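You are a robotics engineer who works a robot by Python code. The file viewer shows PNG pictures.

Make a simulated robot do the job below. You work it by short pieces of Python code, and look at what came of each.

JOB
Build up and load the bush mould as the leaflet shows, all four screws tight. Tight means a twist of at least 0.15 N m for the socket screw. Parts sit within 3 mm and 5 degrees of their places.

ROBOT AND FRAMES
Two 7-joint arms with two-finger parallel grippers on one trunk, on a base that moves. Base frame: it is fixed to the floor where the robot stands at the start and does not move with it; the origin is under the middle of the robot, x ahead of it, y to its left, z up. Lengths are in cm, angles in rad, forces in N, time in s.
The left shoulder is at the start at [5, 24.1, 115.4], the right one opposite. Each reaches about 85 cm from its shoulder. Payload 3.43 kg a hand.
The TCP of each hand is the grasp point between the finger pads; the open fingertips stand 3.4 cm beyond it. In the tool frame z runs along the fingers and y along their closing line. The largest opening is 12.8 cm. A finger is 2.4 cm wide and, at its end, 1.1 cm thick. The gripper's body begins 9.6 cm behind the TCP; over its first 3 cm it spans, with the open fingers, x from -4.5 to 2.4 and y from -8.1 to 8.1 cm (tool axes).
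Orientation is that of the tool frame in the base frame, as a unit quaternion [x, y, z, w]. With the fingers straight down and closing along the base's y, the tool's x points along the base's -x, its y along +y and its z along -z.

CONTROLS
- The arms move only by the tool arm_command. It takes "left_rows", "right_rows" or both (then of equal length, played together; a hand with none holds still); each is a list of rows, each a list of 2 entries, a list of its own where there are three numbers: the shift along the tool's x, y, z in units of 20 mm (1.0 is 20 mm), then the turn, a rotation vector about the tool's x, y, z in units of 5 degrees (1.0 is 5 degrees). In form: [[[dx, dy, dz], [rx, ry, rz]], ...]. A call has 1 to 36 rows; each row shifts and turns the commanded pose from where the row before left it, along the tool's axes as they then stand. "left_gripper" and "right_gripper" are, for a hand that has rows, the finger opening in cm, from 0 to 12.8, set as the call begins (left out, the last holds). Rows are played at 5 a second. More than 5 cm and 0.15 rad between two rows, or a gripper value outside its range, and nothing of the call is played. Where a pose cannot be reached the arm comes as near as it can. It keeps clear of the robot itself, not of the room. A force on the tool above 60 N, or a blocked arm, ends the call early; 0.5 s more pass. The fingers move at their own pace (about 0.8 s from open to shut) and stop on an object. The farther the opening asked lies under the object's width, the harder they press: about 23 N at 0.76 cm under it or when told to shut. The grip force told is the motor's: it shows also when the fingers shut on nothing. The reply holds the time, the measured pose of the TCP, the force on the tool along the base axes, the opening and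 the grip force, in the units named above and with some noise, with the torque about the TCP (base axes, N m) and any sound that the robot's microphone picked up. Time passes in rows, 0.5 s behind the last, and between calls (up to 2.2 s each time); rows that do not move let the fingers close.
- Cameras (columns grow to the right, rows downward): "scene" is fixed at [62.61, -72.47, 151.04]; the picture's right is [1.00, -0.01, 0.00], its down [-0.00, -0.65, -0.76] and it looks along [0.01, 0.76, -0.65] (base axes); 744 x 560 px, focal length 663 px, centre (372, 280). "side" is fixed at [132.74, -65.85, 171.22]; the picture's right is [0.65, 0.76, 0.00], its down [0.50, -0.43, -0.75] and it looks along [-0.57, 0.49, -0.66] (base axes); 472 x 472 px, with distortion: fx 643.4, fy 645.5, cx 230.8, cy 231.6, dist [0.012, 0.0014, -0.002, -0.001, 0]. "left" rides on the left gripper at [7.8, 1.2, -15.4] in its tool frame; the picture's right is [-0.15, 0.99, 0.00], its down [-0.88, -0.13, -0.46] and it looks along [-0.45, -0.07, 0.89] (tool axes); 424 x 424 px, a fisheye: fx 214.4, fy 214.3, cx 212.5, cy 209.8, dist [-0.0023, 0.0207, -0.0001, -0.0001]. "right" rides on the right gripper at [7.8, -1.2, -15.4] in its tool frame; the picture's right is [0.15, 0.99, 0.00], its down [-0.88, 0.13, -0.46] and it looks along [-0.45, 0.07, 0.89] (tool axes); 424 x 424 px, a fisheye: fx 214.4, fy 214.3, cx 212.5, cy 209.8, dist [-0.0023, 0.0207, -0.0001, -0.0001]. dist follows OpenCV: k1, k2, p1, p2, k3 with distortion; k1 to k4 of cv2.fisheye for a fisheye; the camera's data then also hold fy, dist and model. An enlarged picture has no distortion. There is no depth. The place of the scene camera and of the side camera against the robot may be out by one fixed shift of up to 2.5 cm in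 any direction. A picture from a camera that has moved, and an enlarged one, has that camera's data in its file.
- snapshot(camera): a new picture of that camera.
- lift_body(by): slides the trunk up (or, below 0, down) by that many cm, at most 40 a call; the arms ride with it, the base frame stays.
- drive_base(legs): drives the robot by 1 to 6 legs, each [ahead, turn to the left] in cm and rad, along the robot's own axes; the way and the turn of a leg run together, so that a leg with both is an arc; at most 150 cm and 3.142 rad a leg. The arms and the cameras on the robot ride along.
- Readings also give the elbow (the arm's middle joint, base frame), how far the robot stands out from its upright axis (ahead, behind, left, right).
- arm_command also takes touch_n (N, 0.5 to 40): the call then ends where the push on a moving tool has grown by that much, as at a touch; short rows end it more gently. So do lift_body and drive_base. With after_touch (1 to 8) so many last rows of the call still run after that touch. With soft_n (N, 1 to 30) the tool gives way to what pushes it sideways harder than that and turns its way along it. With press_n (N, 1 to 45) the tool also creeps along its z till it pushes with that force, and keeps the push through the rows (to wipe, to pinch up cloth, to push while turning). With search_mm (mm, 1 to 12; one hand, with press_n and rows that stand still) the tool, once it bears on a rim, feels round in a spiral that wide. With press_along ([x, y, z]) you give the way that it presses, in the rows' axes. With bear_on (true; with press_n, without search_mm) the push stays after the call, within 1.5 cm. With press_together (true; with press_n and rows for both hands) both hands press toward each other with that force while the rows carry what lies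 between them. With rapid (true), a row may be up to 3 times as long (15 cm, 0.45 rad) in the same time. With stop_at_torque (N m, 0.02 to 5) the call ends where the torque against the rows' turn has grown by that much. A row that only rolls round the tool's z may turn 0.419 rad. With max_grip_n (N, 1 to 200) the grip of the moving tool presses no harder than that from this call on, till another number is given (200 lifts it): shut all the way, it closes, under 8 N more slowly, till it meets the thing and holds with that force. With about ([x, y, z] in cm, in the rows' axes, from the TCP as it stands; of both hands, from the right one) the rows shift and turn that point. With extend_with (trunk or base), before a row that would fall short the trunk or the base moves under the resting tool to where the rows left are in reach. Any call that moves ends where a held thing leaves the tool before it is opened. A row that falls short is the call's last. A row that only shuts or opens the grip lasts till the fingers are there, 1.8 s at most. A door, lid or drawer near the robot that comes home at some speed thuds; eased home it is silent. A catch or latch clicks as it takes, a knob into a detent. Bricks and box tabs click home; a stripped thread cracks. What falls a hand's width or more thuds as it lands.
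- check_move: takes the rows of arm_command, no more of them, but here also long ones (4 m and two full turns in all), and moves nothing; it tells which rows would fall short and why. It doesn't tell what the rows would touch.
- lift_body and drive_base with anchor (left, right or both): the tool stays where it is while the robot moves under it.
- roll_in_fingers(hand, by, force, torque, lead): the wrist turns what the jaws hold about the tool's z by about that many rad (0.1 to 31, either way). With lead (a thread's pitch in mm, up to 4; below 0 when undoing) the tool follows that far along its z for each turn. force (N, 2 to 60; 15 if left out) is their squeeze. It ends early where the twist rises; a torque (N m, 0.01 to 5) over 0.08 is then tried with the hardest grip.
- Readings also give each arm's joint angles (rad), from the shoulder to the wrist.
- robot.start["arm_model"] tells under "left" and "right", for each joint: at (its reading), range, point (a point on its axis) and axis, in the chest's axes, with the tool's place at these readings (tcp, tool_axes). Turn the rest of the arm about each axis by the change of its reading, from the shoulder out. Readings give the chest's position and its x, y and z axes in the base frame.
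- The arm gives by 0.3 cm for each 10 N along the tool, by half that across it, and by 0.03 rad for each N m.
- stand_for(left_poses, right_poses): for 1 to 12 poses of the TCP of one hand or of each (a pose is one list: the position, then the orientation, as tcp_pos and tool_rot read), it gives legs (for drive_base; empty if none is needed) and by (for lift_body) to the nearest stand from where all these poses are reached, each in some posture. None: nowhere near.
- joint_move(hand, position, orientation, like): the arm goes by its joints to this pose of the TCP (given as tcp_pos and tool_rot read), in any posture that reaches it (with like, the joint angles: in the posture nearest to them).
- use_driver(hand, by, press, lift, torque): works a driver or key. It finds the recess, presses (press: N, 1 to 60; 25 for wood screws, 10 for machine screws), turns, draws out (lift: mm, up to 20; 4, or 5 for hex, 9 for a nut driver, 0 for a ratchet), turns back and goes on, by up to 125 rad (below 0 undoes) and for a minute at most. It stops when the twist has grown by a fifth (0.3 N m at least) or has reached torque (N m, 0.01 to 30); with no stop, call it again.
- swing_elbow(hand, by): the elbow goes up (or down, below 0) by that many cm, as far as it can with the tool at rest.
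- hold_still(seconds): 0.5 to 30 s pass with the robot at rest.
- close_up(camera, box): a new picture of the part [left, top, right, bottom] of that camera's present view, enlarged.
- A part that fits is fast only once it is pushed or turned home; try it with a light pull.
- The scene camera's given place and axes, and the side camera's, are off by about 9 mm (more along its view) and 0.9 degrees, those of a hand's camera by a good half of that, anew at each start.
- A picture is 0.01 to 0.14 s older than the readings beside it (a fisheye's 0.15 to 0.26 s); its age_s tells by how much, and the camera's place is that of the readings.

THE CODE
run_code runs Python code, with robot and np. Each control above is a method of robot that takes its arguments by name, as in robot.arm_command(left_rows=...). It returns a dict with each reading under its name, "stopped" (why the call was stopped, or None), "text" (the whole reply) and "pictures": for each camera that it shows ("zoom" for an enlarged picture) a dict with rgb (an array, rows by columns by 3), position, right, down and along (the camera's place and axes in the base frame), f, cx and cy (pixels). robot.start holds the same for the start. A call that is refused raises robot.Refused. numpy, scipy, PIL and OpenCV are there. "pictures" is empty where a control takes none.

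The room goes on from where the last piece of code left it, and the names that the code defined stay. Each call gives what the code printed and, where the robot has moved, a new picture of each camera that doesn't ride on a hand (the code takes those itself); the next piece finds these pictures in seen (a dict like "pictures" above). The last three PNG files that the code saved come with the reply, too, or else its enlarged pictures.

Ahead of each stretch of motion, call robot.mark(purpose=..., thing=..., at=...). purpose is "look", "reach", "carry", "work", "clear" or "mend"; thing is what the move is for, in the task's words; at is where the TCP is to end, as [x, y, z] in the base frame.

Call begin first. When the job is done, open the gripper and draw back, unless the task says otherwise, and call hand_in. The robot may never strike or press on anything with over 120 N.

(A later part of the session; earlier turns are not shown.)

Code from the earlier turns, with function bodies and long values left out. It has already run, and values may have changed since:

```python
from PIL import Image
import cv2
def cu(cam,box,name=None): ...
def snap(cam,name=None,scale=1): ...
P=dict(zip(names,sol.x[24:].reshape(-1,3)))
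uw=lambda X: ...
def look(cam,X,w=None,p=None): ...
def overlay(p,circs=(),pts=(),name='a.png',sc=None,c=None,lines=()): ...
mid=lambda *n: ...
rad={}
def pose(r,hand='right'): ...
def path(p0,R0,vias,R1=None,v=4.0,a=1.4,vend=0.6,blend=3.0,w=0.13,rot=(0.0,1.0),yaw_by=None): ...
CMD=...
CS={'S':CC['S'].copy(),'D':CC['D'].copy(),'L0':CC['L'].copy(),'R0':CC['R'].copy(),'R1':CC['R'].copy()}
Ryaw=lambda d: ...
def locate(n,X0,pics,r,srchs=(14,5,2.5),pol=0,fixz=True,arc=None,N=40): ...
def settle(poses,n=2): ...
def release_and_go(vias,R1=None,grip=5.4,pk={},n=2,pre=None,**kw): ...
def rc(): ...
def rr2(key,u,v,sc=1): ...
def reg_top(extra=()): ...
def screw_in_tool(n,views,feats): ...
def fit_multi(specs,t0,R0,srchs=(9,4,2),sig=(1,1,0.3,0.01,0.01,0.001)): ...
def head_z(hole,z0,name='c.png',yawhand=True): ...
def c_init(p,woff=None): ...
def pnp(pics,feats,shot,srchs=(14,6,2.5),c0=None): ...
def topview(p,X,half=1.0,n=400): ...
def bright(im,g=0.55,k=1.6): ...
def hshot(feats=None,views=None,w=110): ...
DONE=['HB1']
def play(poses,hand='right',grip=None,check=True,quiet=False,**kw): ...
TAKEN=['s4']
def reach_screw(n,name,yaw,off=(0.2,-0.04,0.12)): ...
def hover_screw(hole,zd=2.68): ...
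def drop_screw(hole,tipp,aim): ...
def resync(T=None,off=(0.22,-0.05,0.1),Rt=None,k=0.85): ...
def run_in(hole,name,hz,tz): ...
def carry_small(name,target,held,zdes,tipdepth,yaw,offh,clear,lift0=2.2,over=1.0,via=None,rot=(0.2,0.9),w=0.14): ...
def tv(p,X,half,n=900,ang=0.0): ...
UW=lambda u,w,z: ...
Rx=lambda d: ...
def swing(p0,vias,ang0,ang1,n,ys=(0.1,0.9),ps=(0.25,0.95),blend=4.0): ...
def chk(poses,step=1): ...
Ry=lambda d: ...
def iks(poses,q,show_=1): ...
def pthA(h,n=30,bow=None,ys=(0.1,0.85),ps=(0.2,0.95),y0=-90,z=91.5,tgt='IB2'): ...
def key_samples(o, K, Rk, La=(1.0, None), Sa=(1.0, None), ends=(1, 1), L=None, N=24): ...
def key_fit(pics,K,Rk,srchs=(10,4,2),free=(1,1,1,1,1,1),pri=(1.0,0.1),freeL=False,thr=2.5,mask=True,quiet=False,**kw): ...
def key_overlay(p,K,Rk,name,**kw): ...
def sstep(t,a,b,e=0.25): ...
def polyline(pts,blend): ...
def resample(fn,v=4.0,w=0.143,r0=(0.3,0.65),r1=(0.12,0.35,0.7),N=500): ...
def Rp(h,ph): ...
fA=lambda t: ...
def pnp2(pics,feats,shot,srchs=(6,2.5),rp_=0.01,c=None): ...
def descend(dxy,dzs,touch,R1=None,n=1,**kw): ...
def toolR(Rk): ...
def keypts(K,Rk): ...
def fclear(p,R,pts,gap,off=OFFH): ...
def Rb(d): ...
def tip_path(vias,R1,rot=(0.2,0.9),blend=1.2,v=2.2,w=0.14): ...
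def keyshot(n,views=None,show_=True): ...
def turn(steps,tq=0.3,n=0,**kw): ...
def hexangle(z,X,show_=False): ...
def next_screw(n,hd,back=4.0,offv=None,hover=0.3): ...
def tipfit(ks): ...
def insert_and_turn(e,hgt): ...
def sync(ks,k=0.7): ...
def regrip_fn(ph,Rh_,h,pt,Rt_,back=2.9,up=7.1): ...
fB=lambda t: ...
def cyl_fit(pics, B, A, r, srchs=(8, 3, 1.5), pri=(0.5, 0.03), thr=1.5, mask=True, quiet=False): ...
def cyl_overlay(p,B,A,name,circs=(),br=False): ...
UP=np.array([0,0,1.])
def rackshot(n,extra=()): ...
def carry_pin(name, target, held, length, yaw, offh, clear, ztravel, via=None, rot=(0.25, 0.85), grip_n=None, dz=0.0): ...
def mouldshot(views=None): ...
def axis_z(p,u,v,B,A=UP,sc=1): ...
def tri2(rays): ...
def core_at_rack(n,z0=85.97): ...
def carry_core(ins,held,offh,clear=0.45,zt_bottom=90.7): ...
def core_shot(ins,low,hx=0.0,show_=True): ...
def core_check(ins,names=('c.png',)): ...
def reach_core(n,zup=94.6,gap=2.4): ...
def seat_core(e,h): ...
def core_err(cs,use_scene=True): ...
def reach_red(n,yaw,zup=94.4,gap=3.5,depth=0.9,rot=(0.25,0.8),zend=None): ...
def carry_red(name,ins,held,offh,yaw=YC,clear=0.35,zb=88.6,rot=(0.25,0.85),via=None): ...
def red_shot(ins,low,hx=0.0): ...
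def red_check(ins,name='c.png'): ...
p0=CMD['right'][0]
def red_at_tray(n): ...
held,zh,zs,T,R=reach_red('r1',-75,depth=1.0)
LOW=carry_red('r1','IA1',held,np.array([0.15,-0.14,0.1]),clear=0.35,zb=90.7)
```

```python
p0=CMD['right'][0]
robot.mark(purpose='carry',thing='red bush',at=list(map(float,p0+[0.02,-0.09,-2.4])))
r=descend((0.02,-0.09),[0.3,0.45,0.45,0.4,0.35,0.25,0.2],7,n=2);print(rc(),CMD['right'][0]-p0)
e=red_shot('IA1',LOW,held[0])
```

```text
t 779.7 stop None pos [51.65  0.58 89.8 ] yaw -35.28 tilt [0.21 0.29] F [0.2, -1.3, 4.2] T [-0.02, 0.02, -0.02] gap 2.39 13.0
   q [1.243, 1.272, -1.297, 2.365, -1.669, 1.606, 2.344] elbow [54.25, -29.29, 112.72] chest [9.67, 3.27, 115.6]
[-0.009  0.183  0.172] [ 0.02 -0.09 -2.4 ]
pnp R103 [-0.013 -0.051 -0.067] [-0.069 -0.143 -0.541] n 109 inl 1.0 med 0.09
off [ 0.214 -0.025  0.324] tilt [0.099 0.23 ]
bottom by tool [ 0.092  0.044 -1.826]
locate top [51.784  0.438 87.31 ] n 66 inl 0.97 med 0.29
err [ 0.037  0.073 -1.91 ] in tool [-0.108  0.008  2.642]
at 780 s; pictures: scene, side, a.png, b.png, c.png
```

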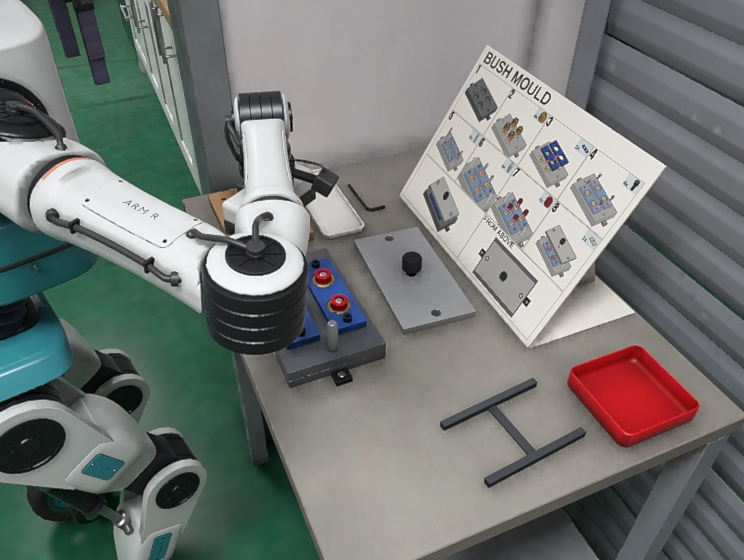

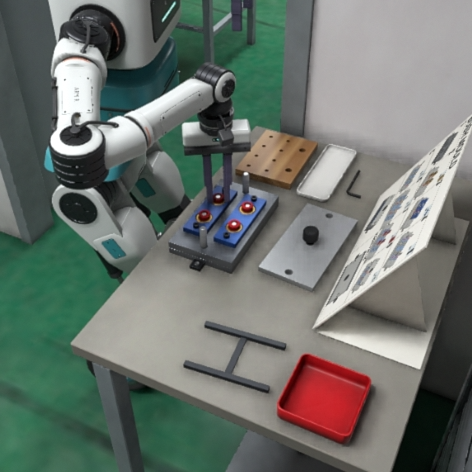

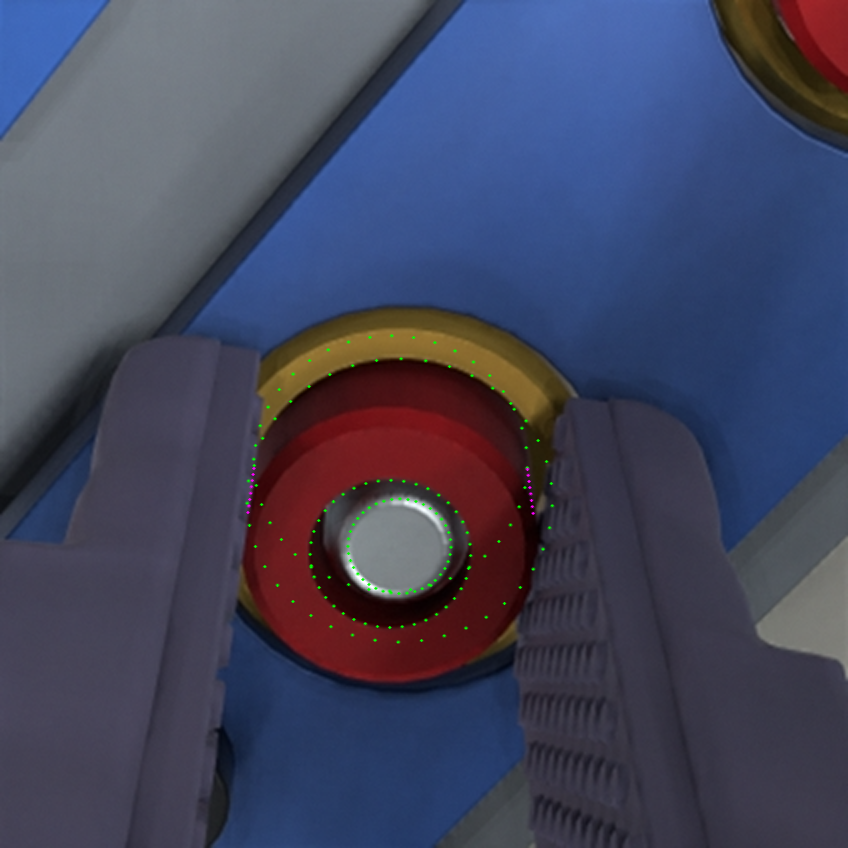

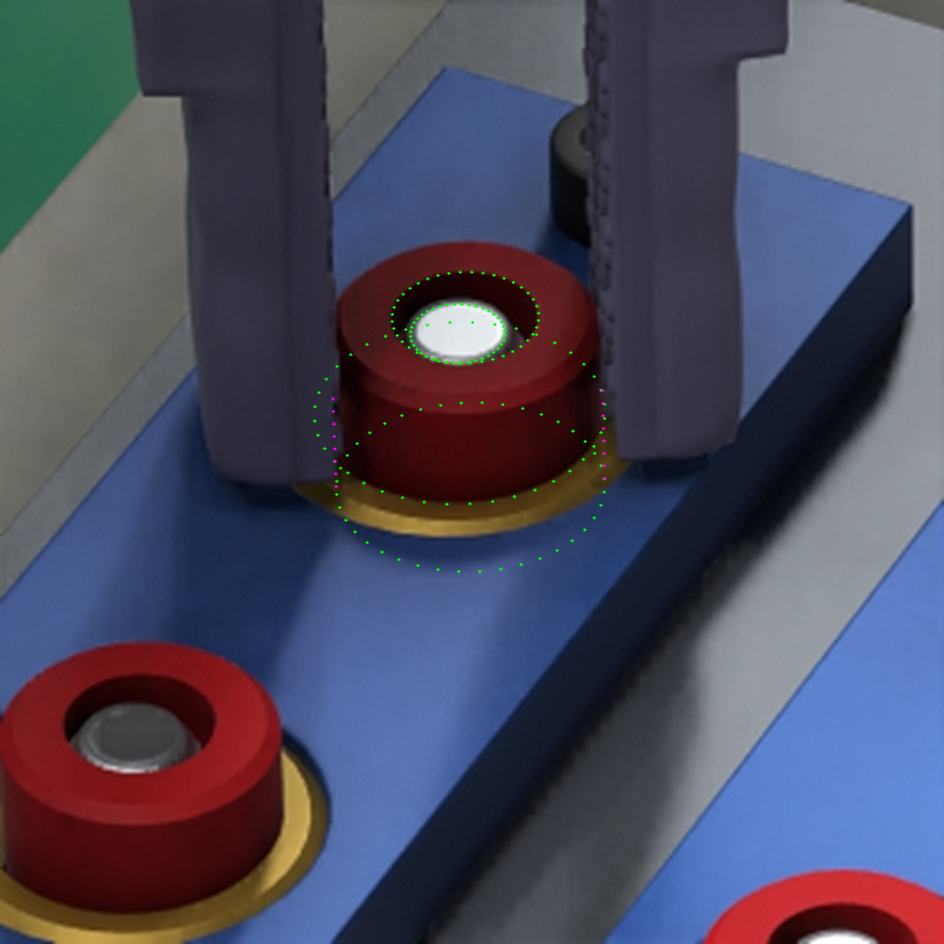

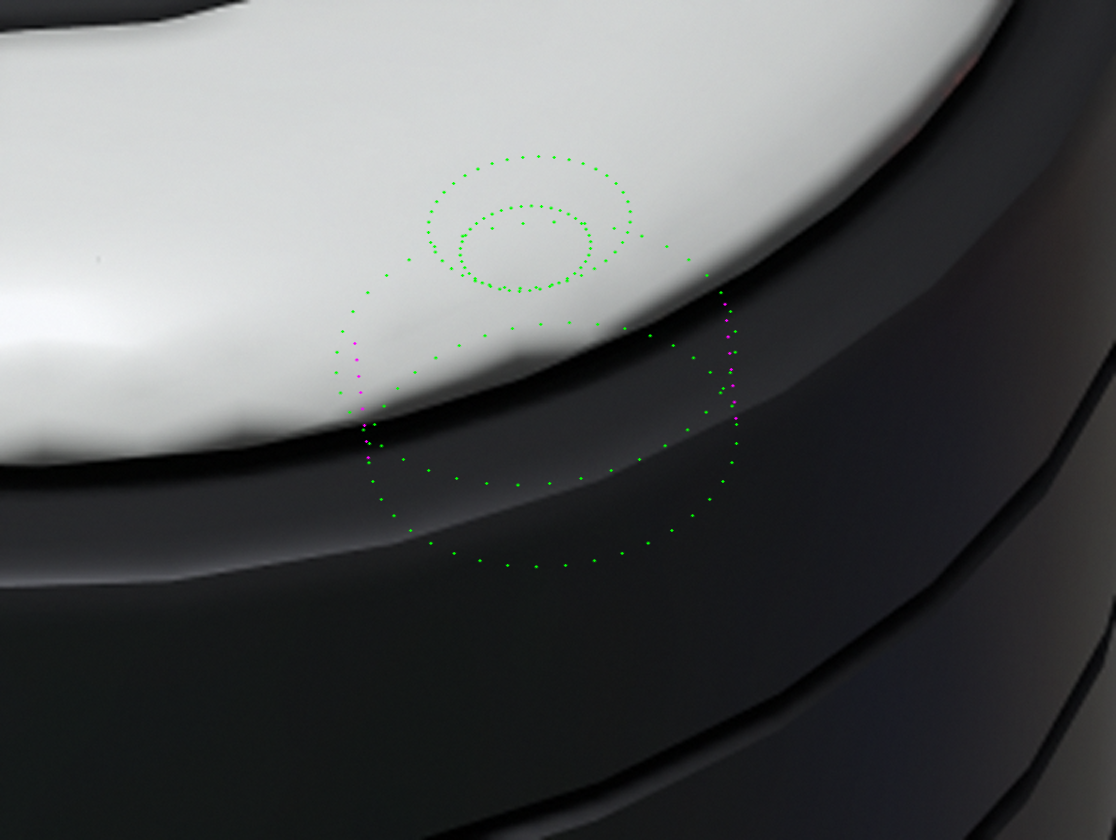

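```python
DONE.append('IA1')
z=cu('scene',[415,165,615,345]);Image.fromarray(z['rgb']).save('a.png')
zc=look('scene',P['knob']-[0,0,2],w=160);zc['shot']='S';overlay(zc,[(P['lH1'],rad['lH1']),(P['lH2'],rad['lH2']),(P['knob'],1.585)],name='b.png',c=CS['S'])
zs=look('side',P['knob']-[0,0,2],w=110);zs['shot']='D';overlay(zs,[(P['lH1'],rad['lH1']),(P['lH2'],rad['lH2']),(P['knob'],1.585)],name='c.png',c=CS['D'])
print(rad['lH1'],rad['lH2'],rad.get('knob'),rad['G1'])
print(uw(P['knob']),uw(P['lH1']),uw(P['lH2']),uw(P['G1']),uw(P['G2']))
print(np.linalg.norm((P['lH1']-P['lH2'])[:2]),np.linalg.norm((P['G1']-P['G2'])[:2]),mid('lH1','lH2'))
```

```text
0.7731973128771025 0.7731973128771025 None 0.7295005030055488
[ 68.94  -20.544] [ 69.612 -10.967] [ 68.322 -30.123] [ 51.21  -13.303] [ 51.21  -32.503]
19.200005852659956 19.20001591350112 [71.529  7.884 83.232]
at 780 s; pictures: a.png, b.png, c.png
```

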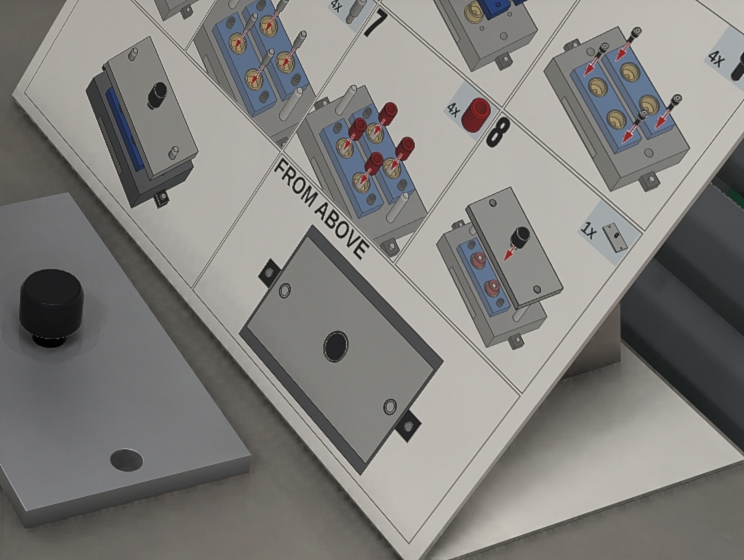

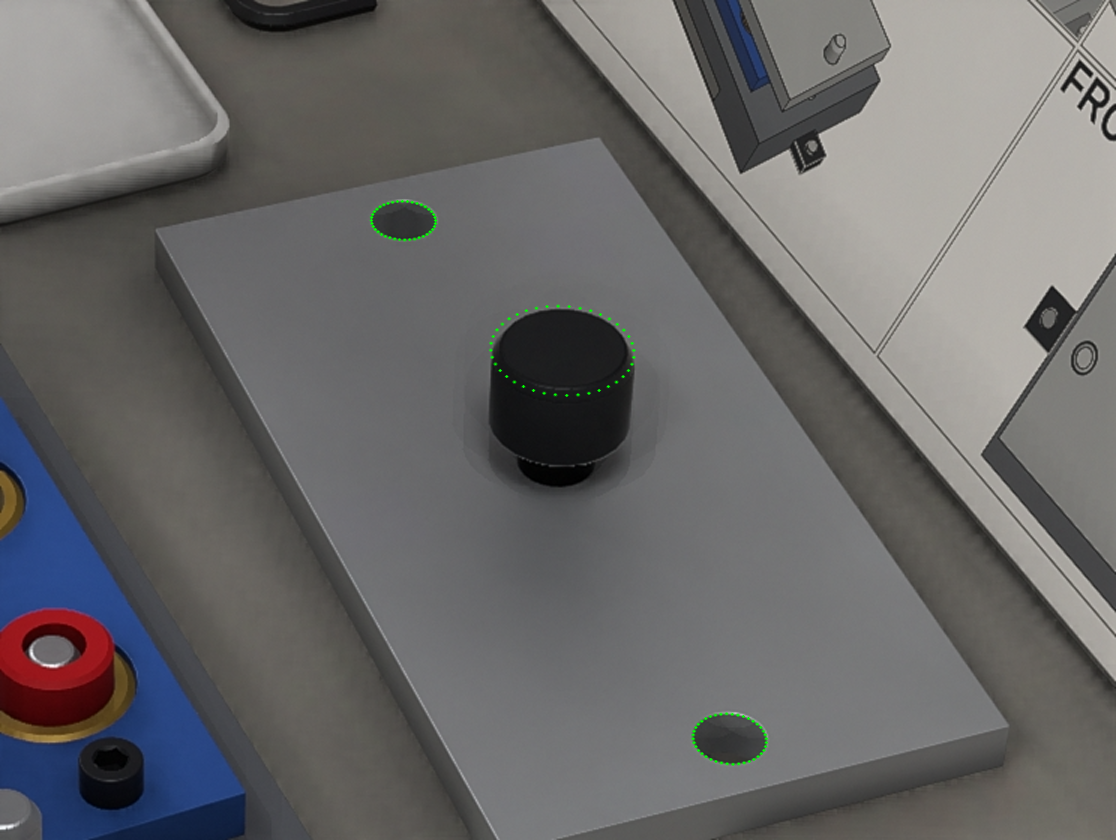

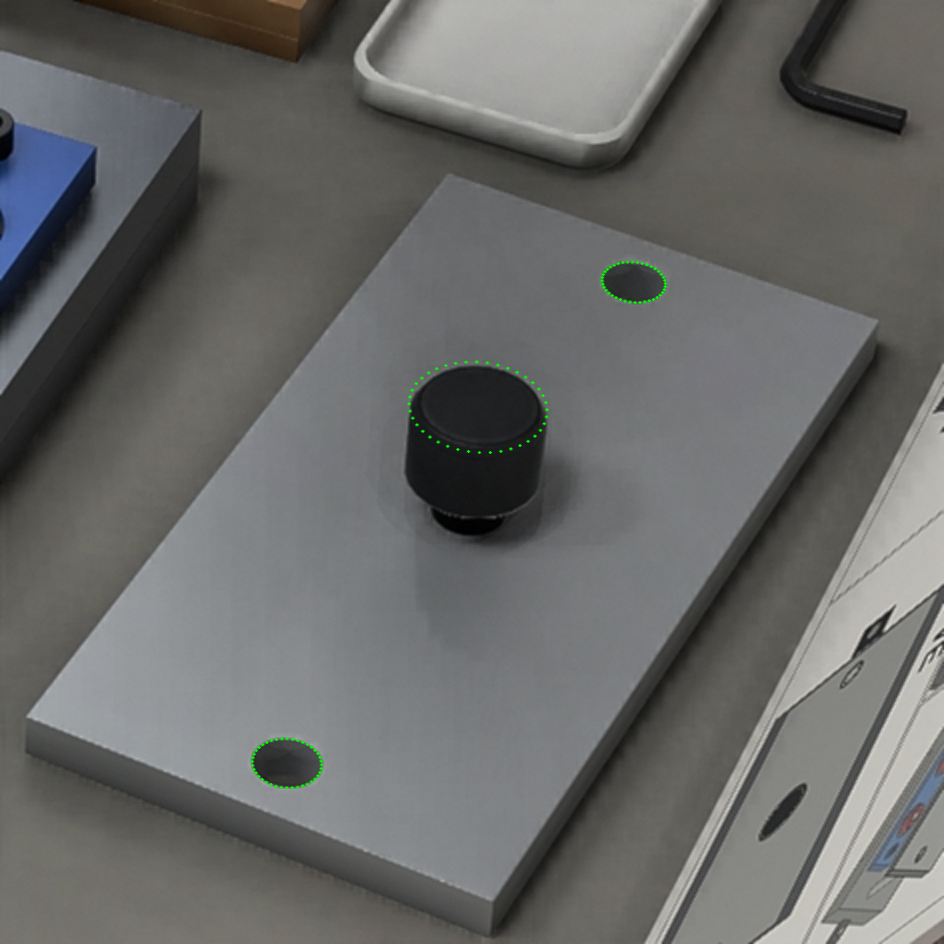

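```python
dl=(P['lH1']-P['lH2'])[:2];dg=(P['G1']-P['G2'])[:2]
dang=np.degrees(np.arctan2(dg[1],dg[0])-np.arctan2(dl[1],dl[0]));print(dang)
YL=-86.0
KC=np.r_[mid('lH1','lH2')[:2],86.49]
gp=np.r_[KC[:2],87.75]-np.array([0.2,-0.1,0.2]);p0,R0=CMD['right']
robot.mark(purpose='reach',thing='lid',at=list(map(float,gp)))
r=release_and_go([np.r_[p0[:2],93.4],np.r_[gp[:2],92.8],gp],Ryaw(YL-dang),grip=4.9,pk=dict(blend=[2.2,3.0],rot=(0.2,0.8),vend=0.4));print(rc())
p,sh,T,R=hshot(['lH1','lH2'],[P['lH1'],P['lH2']],w=80);print('off',T-CMD['right'][0],'tilt',np.degrees(R[:2,2]))
print('knob in tool',R.T@(KC-T),'H1',R.T@(P['lH1']-T),'H2',R.T@(P['lH2']-T))
Image.fromarray(cv2.resize(p['rgb'],None,fx=2,fy=2,interpolation=cv2.INTER_CUBIC)).save('a.png')
zs=look('side',P['knob']-[0,0,1],w=60);zs['shot']='D';overlay(zs,[(KC,1.585)],name='b.png',c=CS['D'])
zs=look('side',mid('G1','G2')+[0,0,2],w=110);zs['shot']='D';overlay(zs,[(np.r_[P[k][:2],87.3],0.65) for k in('IA1','IA2','IB1','IB2')]+[(np.r_[P[k][:2],89.8],0.45) for k in('G1','G2')],name='c.png',c=CS['D'])
```

```text
3.8509901881062842
t 783.3 stop None pos [71.37  8.07 87.76] yaw -67.0 tilt [0.09 0.35] F [-0.2, -0.2, 0.0] T [0.01, -0.03, 0.05] gap 4.86 0.1
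   q [1.283, 0.908, -1.279, 1.475, -1.752, 1.611, 2.36] elbow [58.17, -18.85, 110.43] chest [9.77, 3.3, 115.77]
[0.041 0.086 0.21 ]
pnp R104 [ 0.073 -0.077 -0.051] [-0.132  0.076 -0.3  ] n 48 inl 0.77 med 0.26
off [ 0.188 -0.168  0.365] tilt [0.143 0.275]
knob in tool [-0.053 -0.031  1.426] H1 [-9.62  -0.662  4.719] H2 [9.537 0.626 4.647]
at 783 s; pictures: scene, side, a.png, b.png, c.png
```

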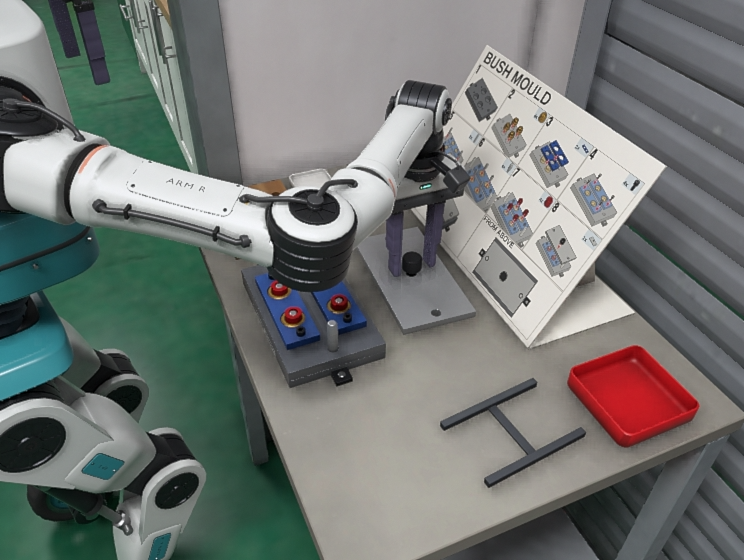

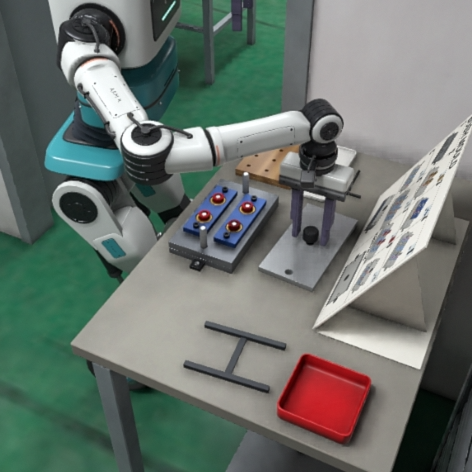

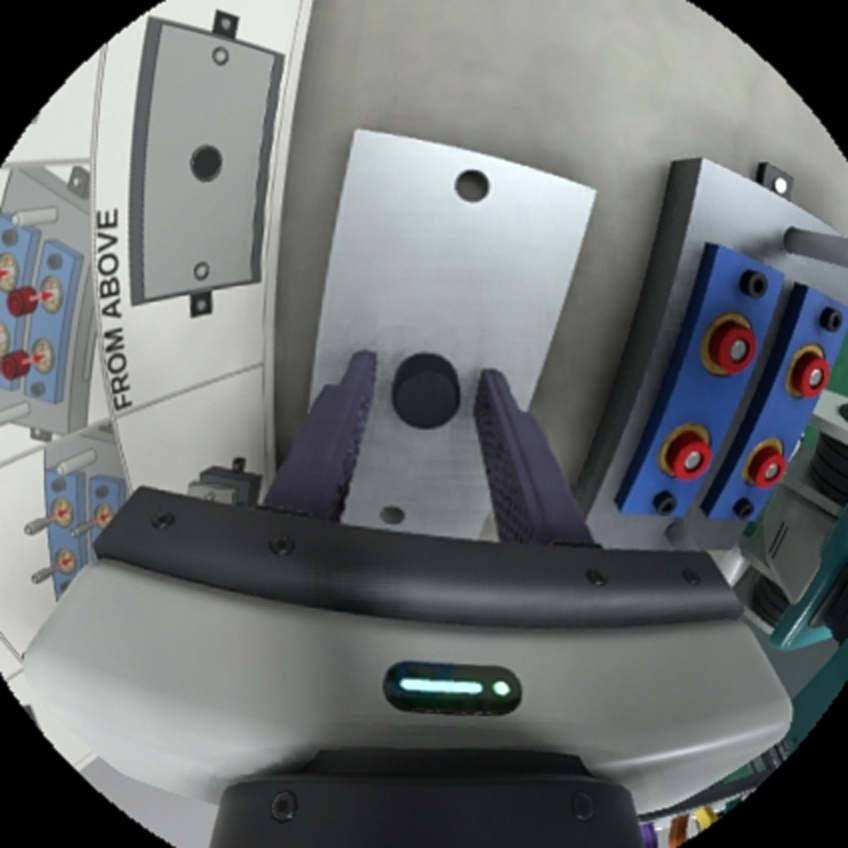

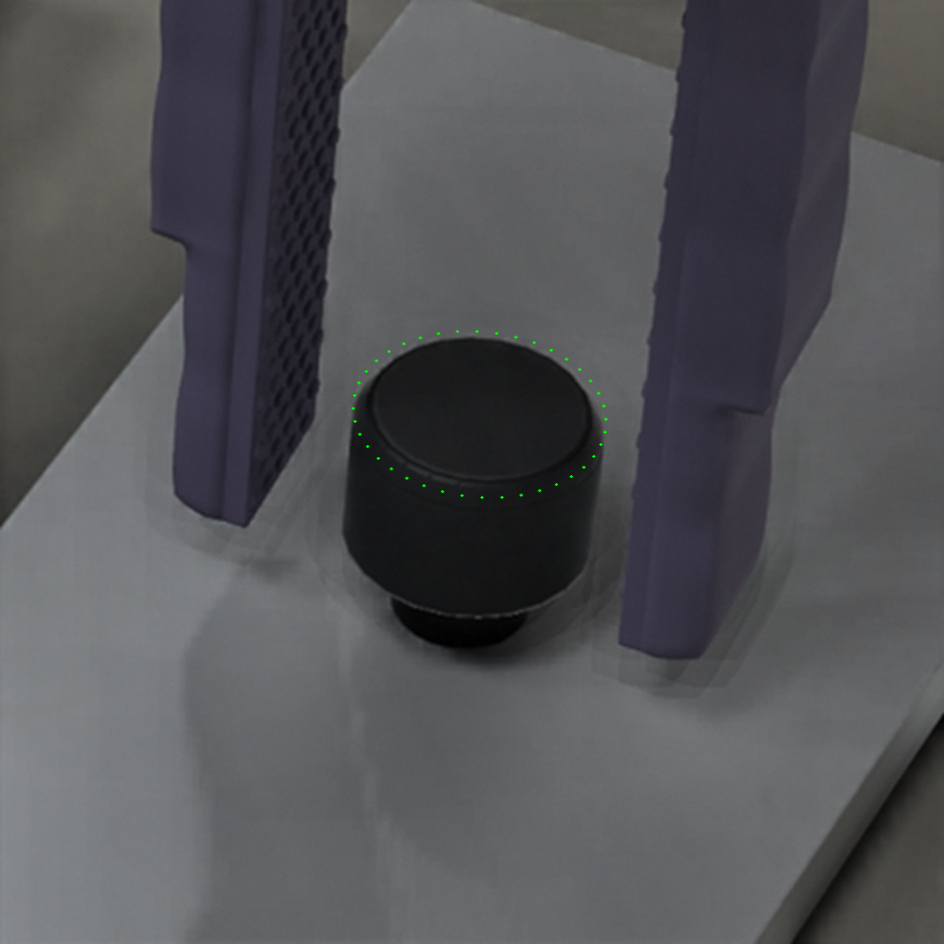

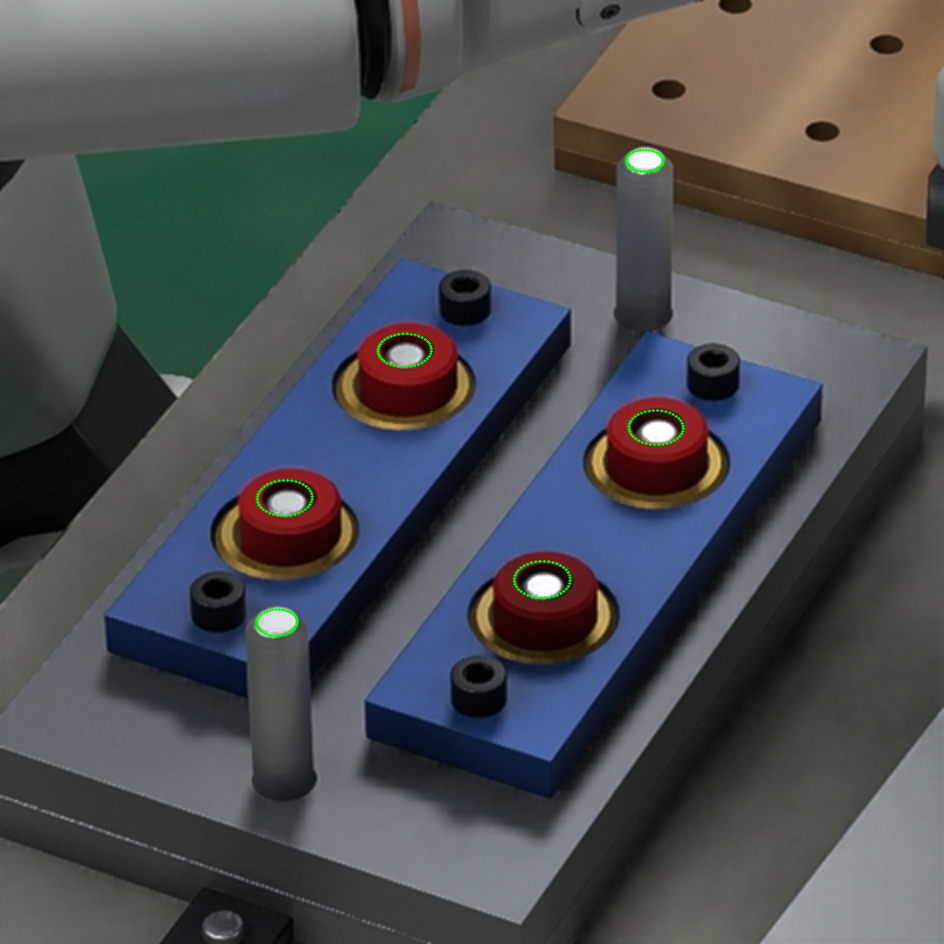

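```python
h1=R.T@(P['lH1']-T);h2=R.T@(P['lH2']-T);hm=(h1+h2)/2;hm[1]=0
p0,R0=CMD['right'];R1=Ryaw(YL);GC=mid('G1','G2')
hov=np.r_[GC[:2]-(R1@[hm[0],0,0])[:2],89.8+0.55+1.05+hm[2]]-np.array([0.12,-0.15,0.0])
robot.mark(purpose='carry',thing='lid',at=list(map(float,hov-[0,0,3.05])))
poses=[(p0,R0)]+path(p0,R0,[np.r_[p0[:2],hov[2]+0.9],np.r_[hov[:2],hov[2]+0.9],hov],R1,v=3.0,a=0.9,blend=[5.0,2.5],vend=0.3,rot=(0.2,0.8))
print(len(poses),hov)
r=play(settle(poses,3),grip=0.0,max_grip_n=200);print(rc());DONE+=['lH1','lH2']
p=snap('right');Image.fromarray(cv2.resize(p['rgb'],None,fx=2,fy=2,interpolation=cv2.INTER_CUBIC)).save('a.png')
ZH=89.8+0.55+1.05
zs=look('side',np.r_[GC[:2],ZH],w=130);zs['shot']='D';overlay(zs,[(np.r_[P[k][:2],ZH],0.773) for k in('G1','G2')],name='b.png',c=CS['D'])
zc=look('scene',np.r_[P['G2'][:2],ZH-2],w=100);zc['shot']='S';overlay(zc,[(np.r_[P[k][:2],ZH],0.773) for k in('G1','G2')],name='c.png',c=CS['S'])
```

```text
13 [55.984 -1.08  96.083]
t 787.1 stop None pos [55.81 -1.16 96.08] yaw -63.5 tilt [0.3  0.49] F [-0.4, -0.9, -7.9] T [0.02, 0.03, -0.01] gap 3.17 23.0
   q [1.309, 1.325, -1.133, 2.251, -1.51, 1.747, 2.676] elbow [53.7, -30.82, 113.94] chest [9.86, 3.27, 115.86]
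[-0.174 -0.08  -0.003]
at 787 s; pictures: scene, side, a.png, b.png, c.png
```

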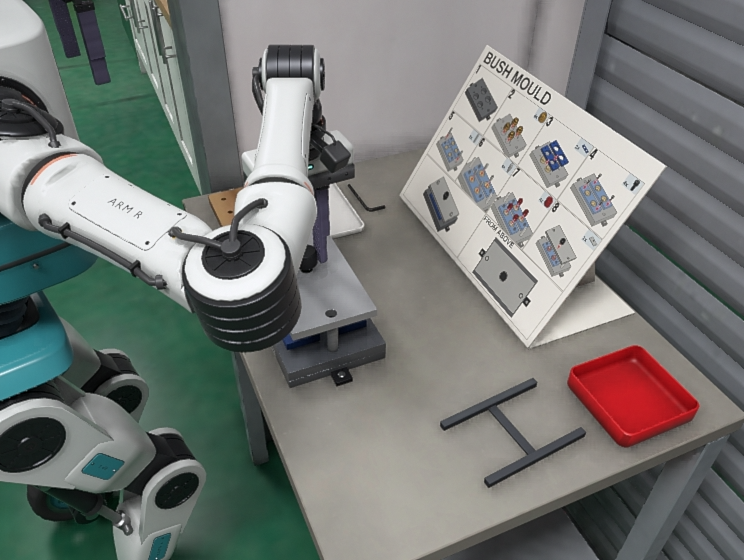

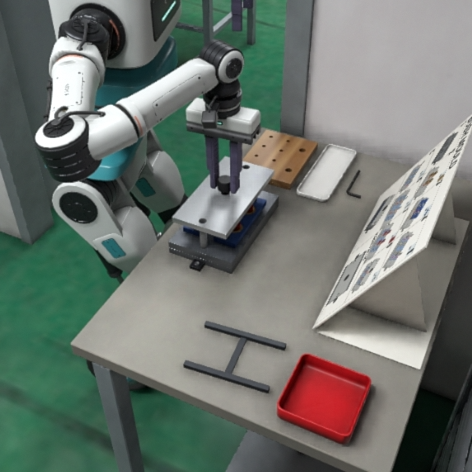

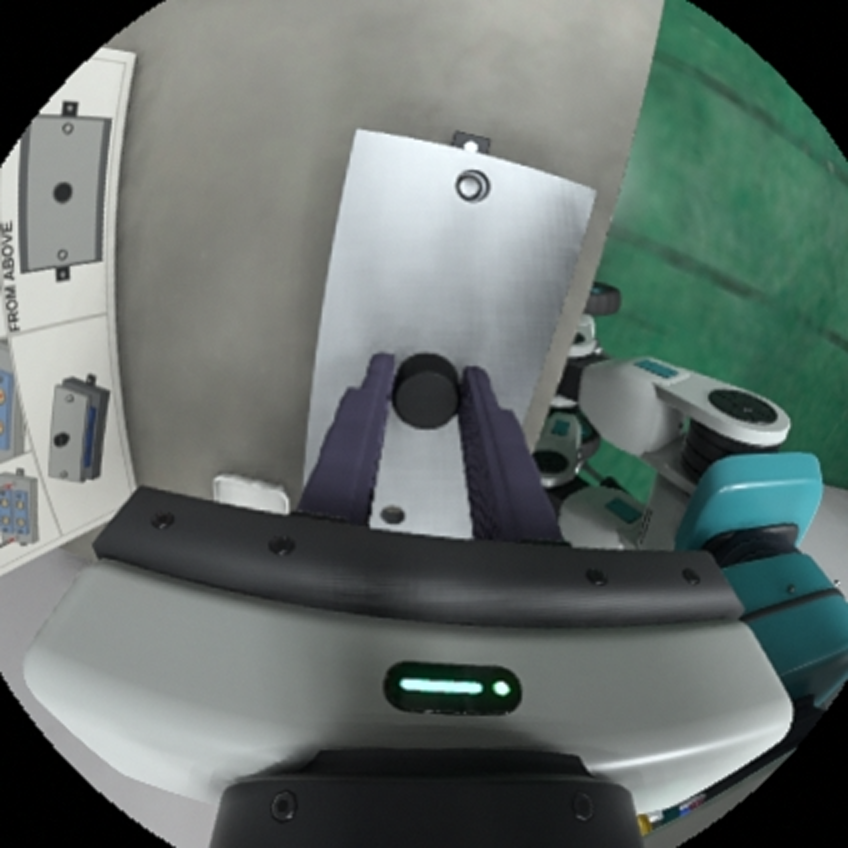

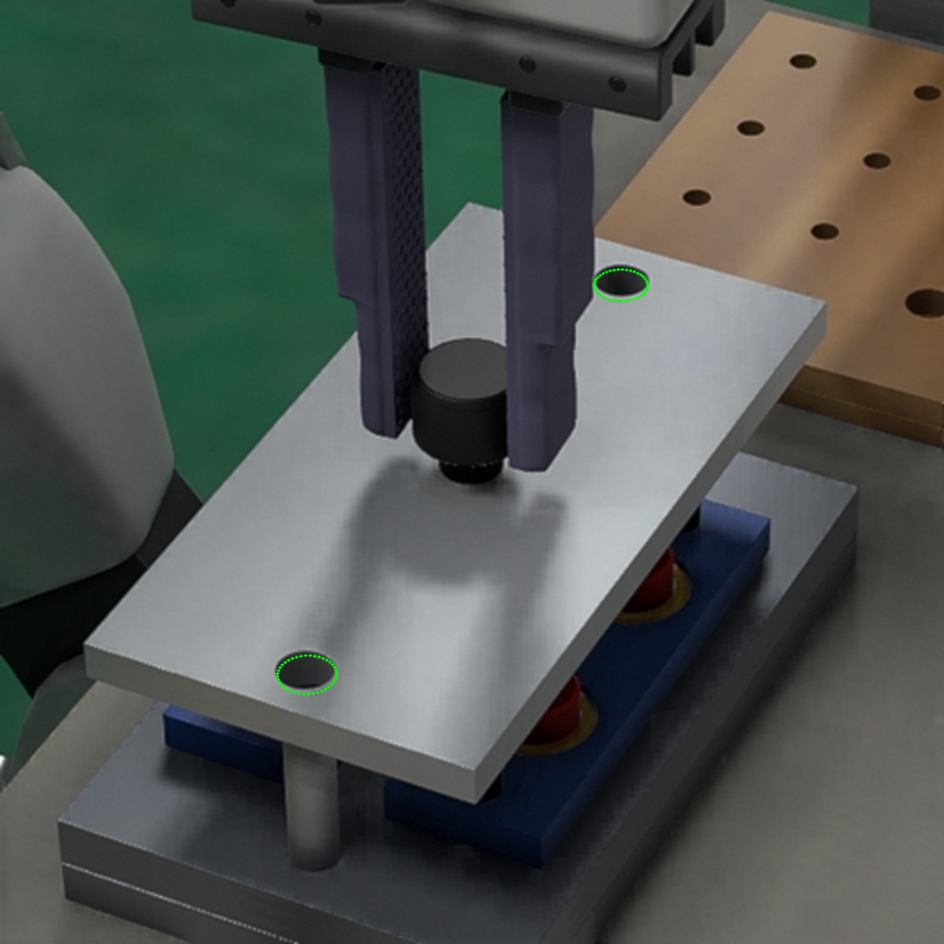

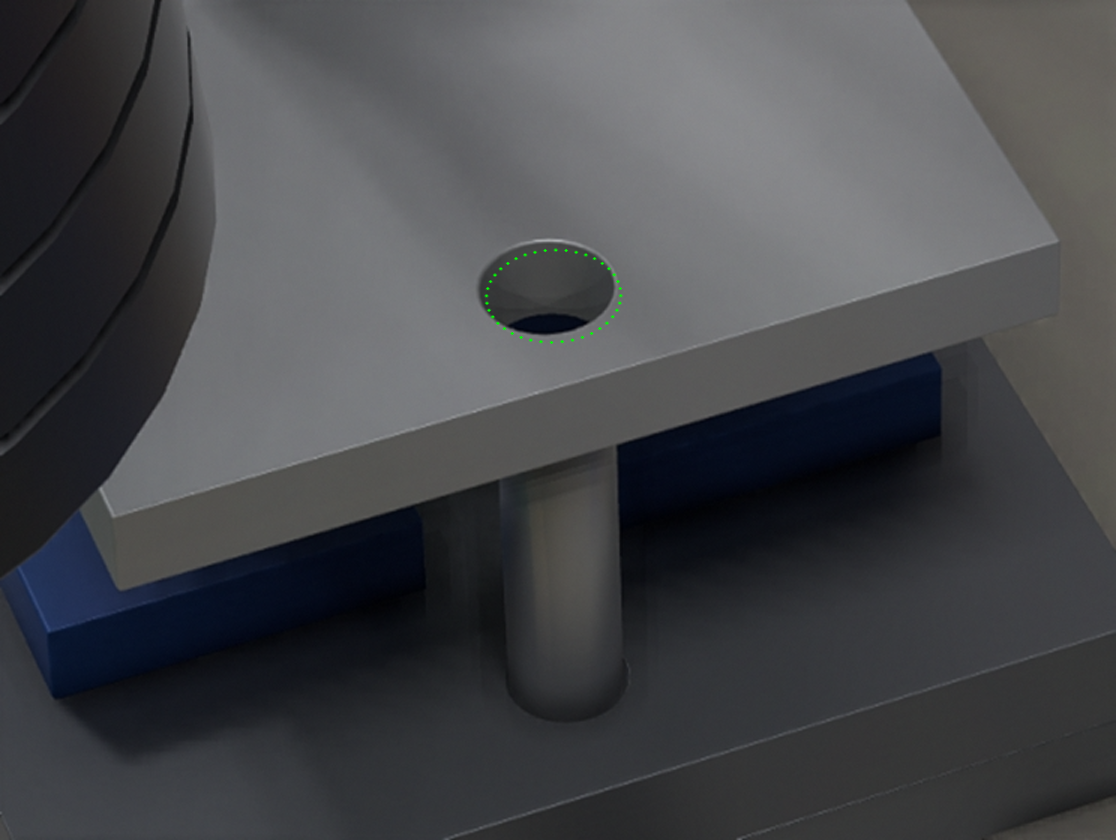

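```python
def lid_holes(z0):
    X2=np.r_[P['G2'][:2],z0];X1=np.r_[P['G1'][:2],z0]
    s2=look('side',X2,w=40);s2['shot']='D';c2=look('scene',X2,w=50);c2['shot']='S';s1=look('side',X1,w=40);s1['shot']='D'
    H2=locate('H2',X2,[s2,c2],0.773,srchs=(22,8,3),pol=1,fixz=False)
    H1=locate('H1',np.r_[X1[:2],H2[2]],[s1],0.773,srchs=(22,8,3),pol=1,fixz=True)
    print('e2',H2-X2,'e1',H1-X1,'dist',np.linalg.norm(H1-H2))
    overlay(s1,[(H1,0.773)],name='b.png',c=CS['D']);overlay(s2,[(H2,0.773)],name='c.png',c=CS['D'])
    return H1,H2
H1,H2=lid_holes(ZH+0.1)
zh=look('right',H2,w=50,p=p);Image.fromarray(cv2.resize(zh['rgb'],None,fx=2,fy=2,interpolation=cv2.INTER_CUBIC)).save('a.png')
```

```text
locate H2 [ 59.749 -10.05   91.538] n 79 inl 0.84 med 0.35
locate H1 [52.317  7.7   91.538] n 40 inl 0.88 med 0.43
e2 [-0.069 -0.013  0.038] e1 [-0.036  0.047  0.038] dist 19.242695279394624
at 787 s; pictures: b.png, c.png, a.png
```

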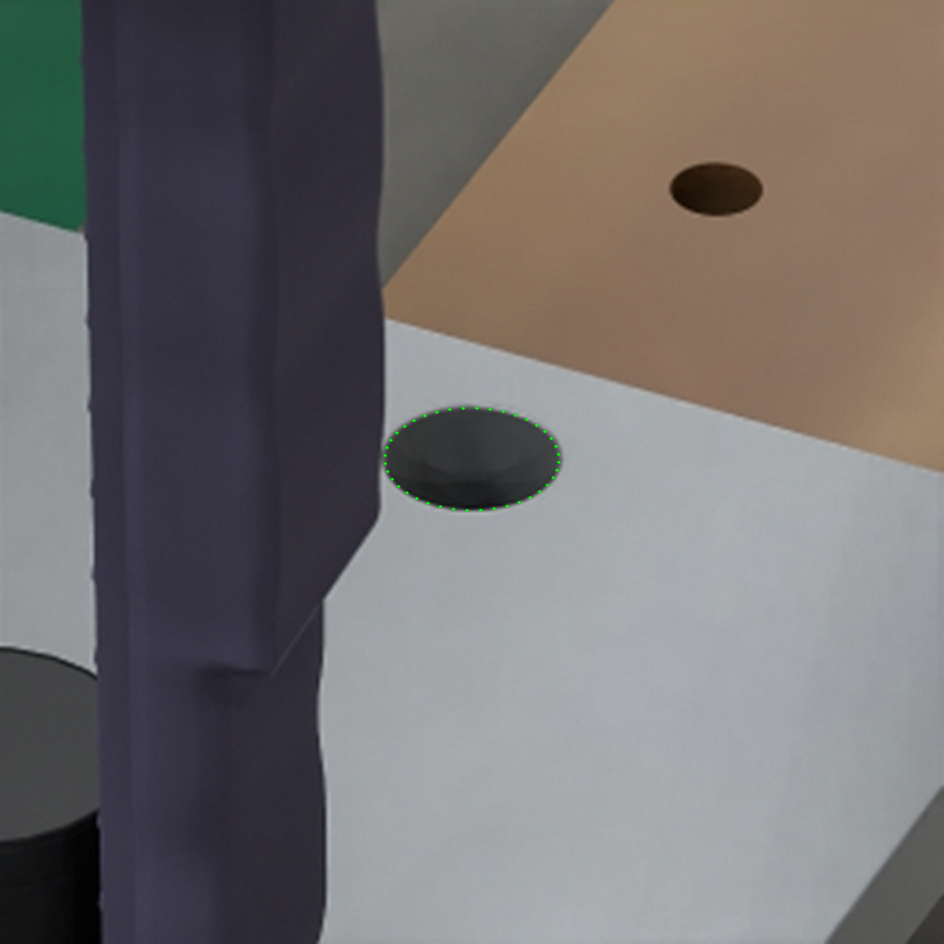

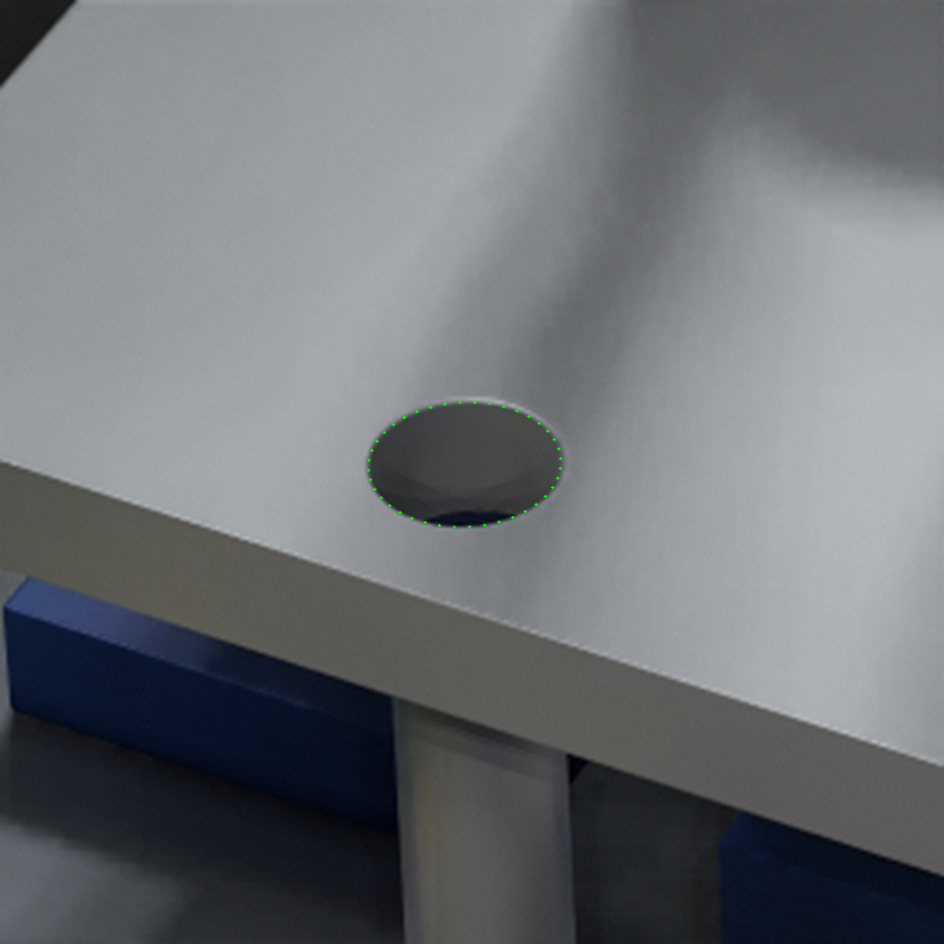

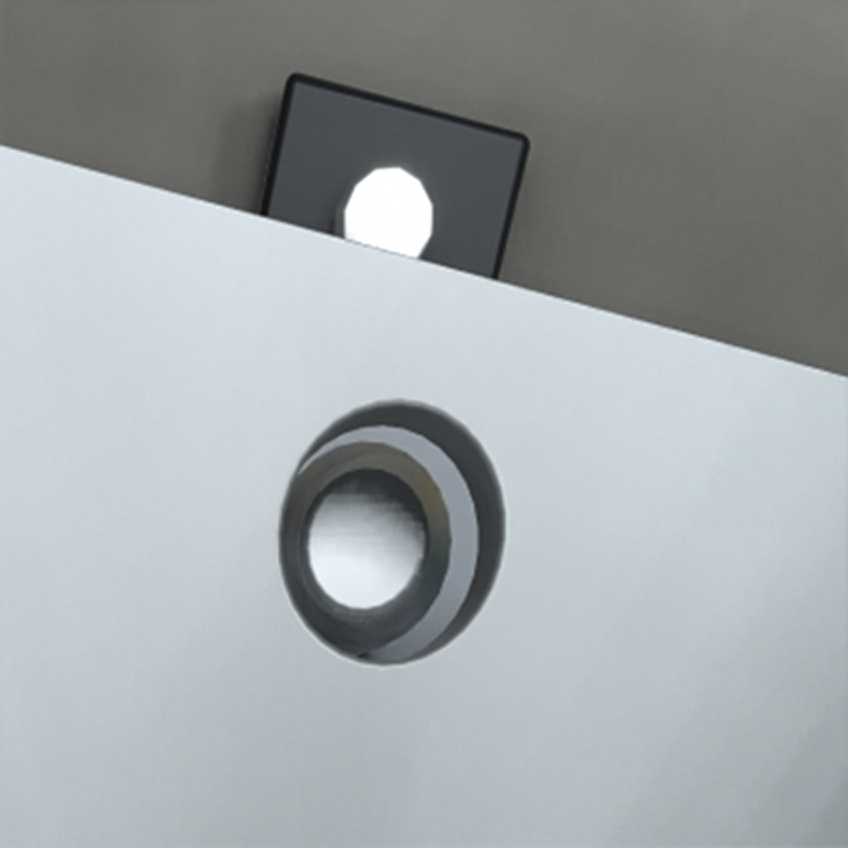

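```python
p0=CMD['right'][0]
robot.mark(purpose='carry',thing='lid',at=list(map(float,p0+[0.0,-0.05,-3.3])))
r=descend((0.0,-0.05),[0.35,0.4,0.45,0.5,0.5,0.4,0.3,0.2,0.15,0.1],7,n=2);print(rc(),CMD['right'][0]-p0)
z=pose(r)[0][2]-96.08+91.54
zs=look('side',np.r_[GC[:2],z],w=130);zs['shot']='D';overlay(zs,[(np.r_[P[k][:2],z],0.773) for k in('G1','G2')],name='b.png',c=CS['D'])
zc=look('scene',np.r_[P['G2'][:2],z-1],w=100);zc['shot']='S';overlay(zc,[(np.r_[P[k][:2],z],0.773) for k in('G1','G2')],name='c.png',c=CS['S']);print(z)
```

```text
t 789.9 stop stopped in row 11 (right hand): the force on the tool changed by as much as was asked; the commanded pose now lies on the row's line, as far along as the tool got pos [55.92 -1.06 93.14] yaw -63.34 tilt [0.14 0.45] F [0.0, 0.4, -8.3] T [-0.01, 0.0, 0.02] gap 3.17 22.7
   q [1.239, 1.332, -1.171, 2.255, -1.585, 1.674, 2.665] elbow [53.44, -31.06, 113.51] chest [9.86, 3.27, 115.86]
[-0.064  0.07   0.002] [ 0.    -0.05  -2.945]
88.60000000000001
at 790 s; pictures: scene, side, b.png, c.png
```

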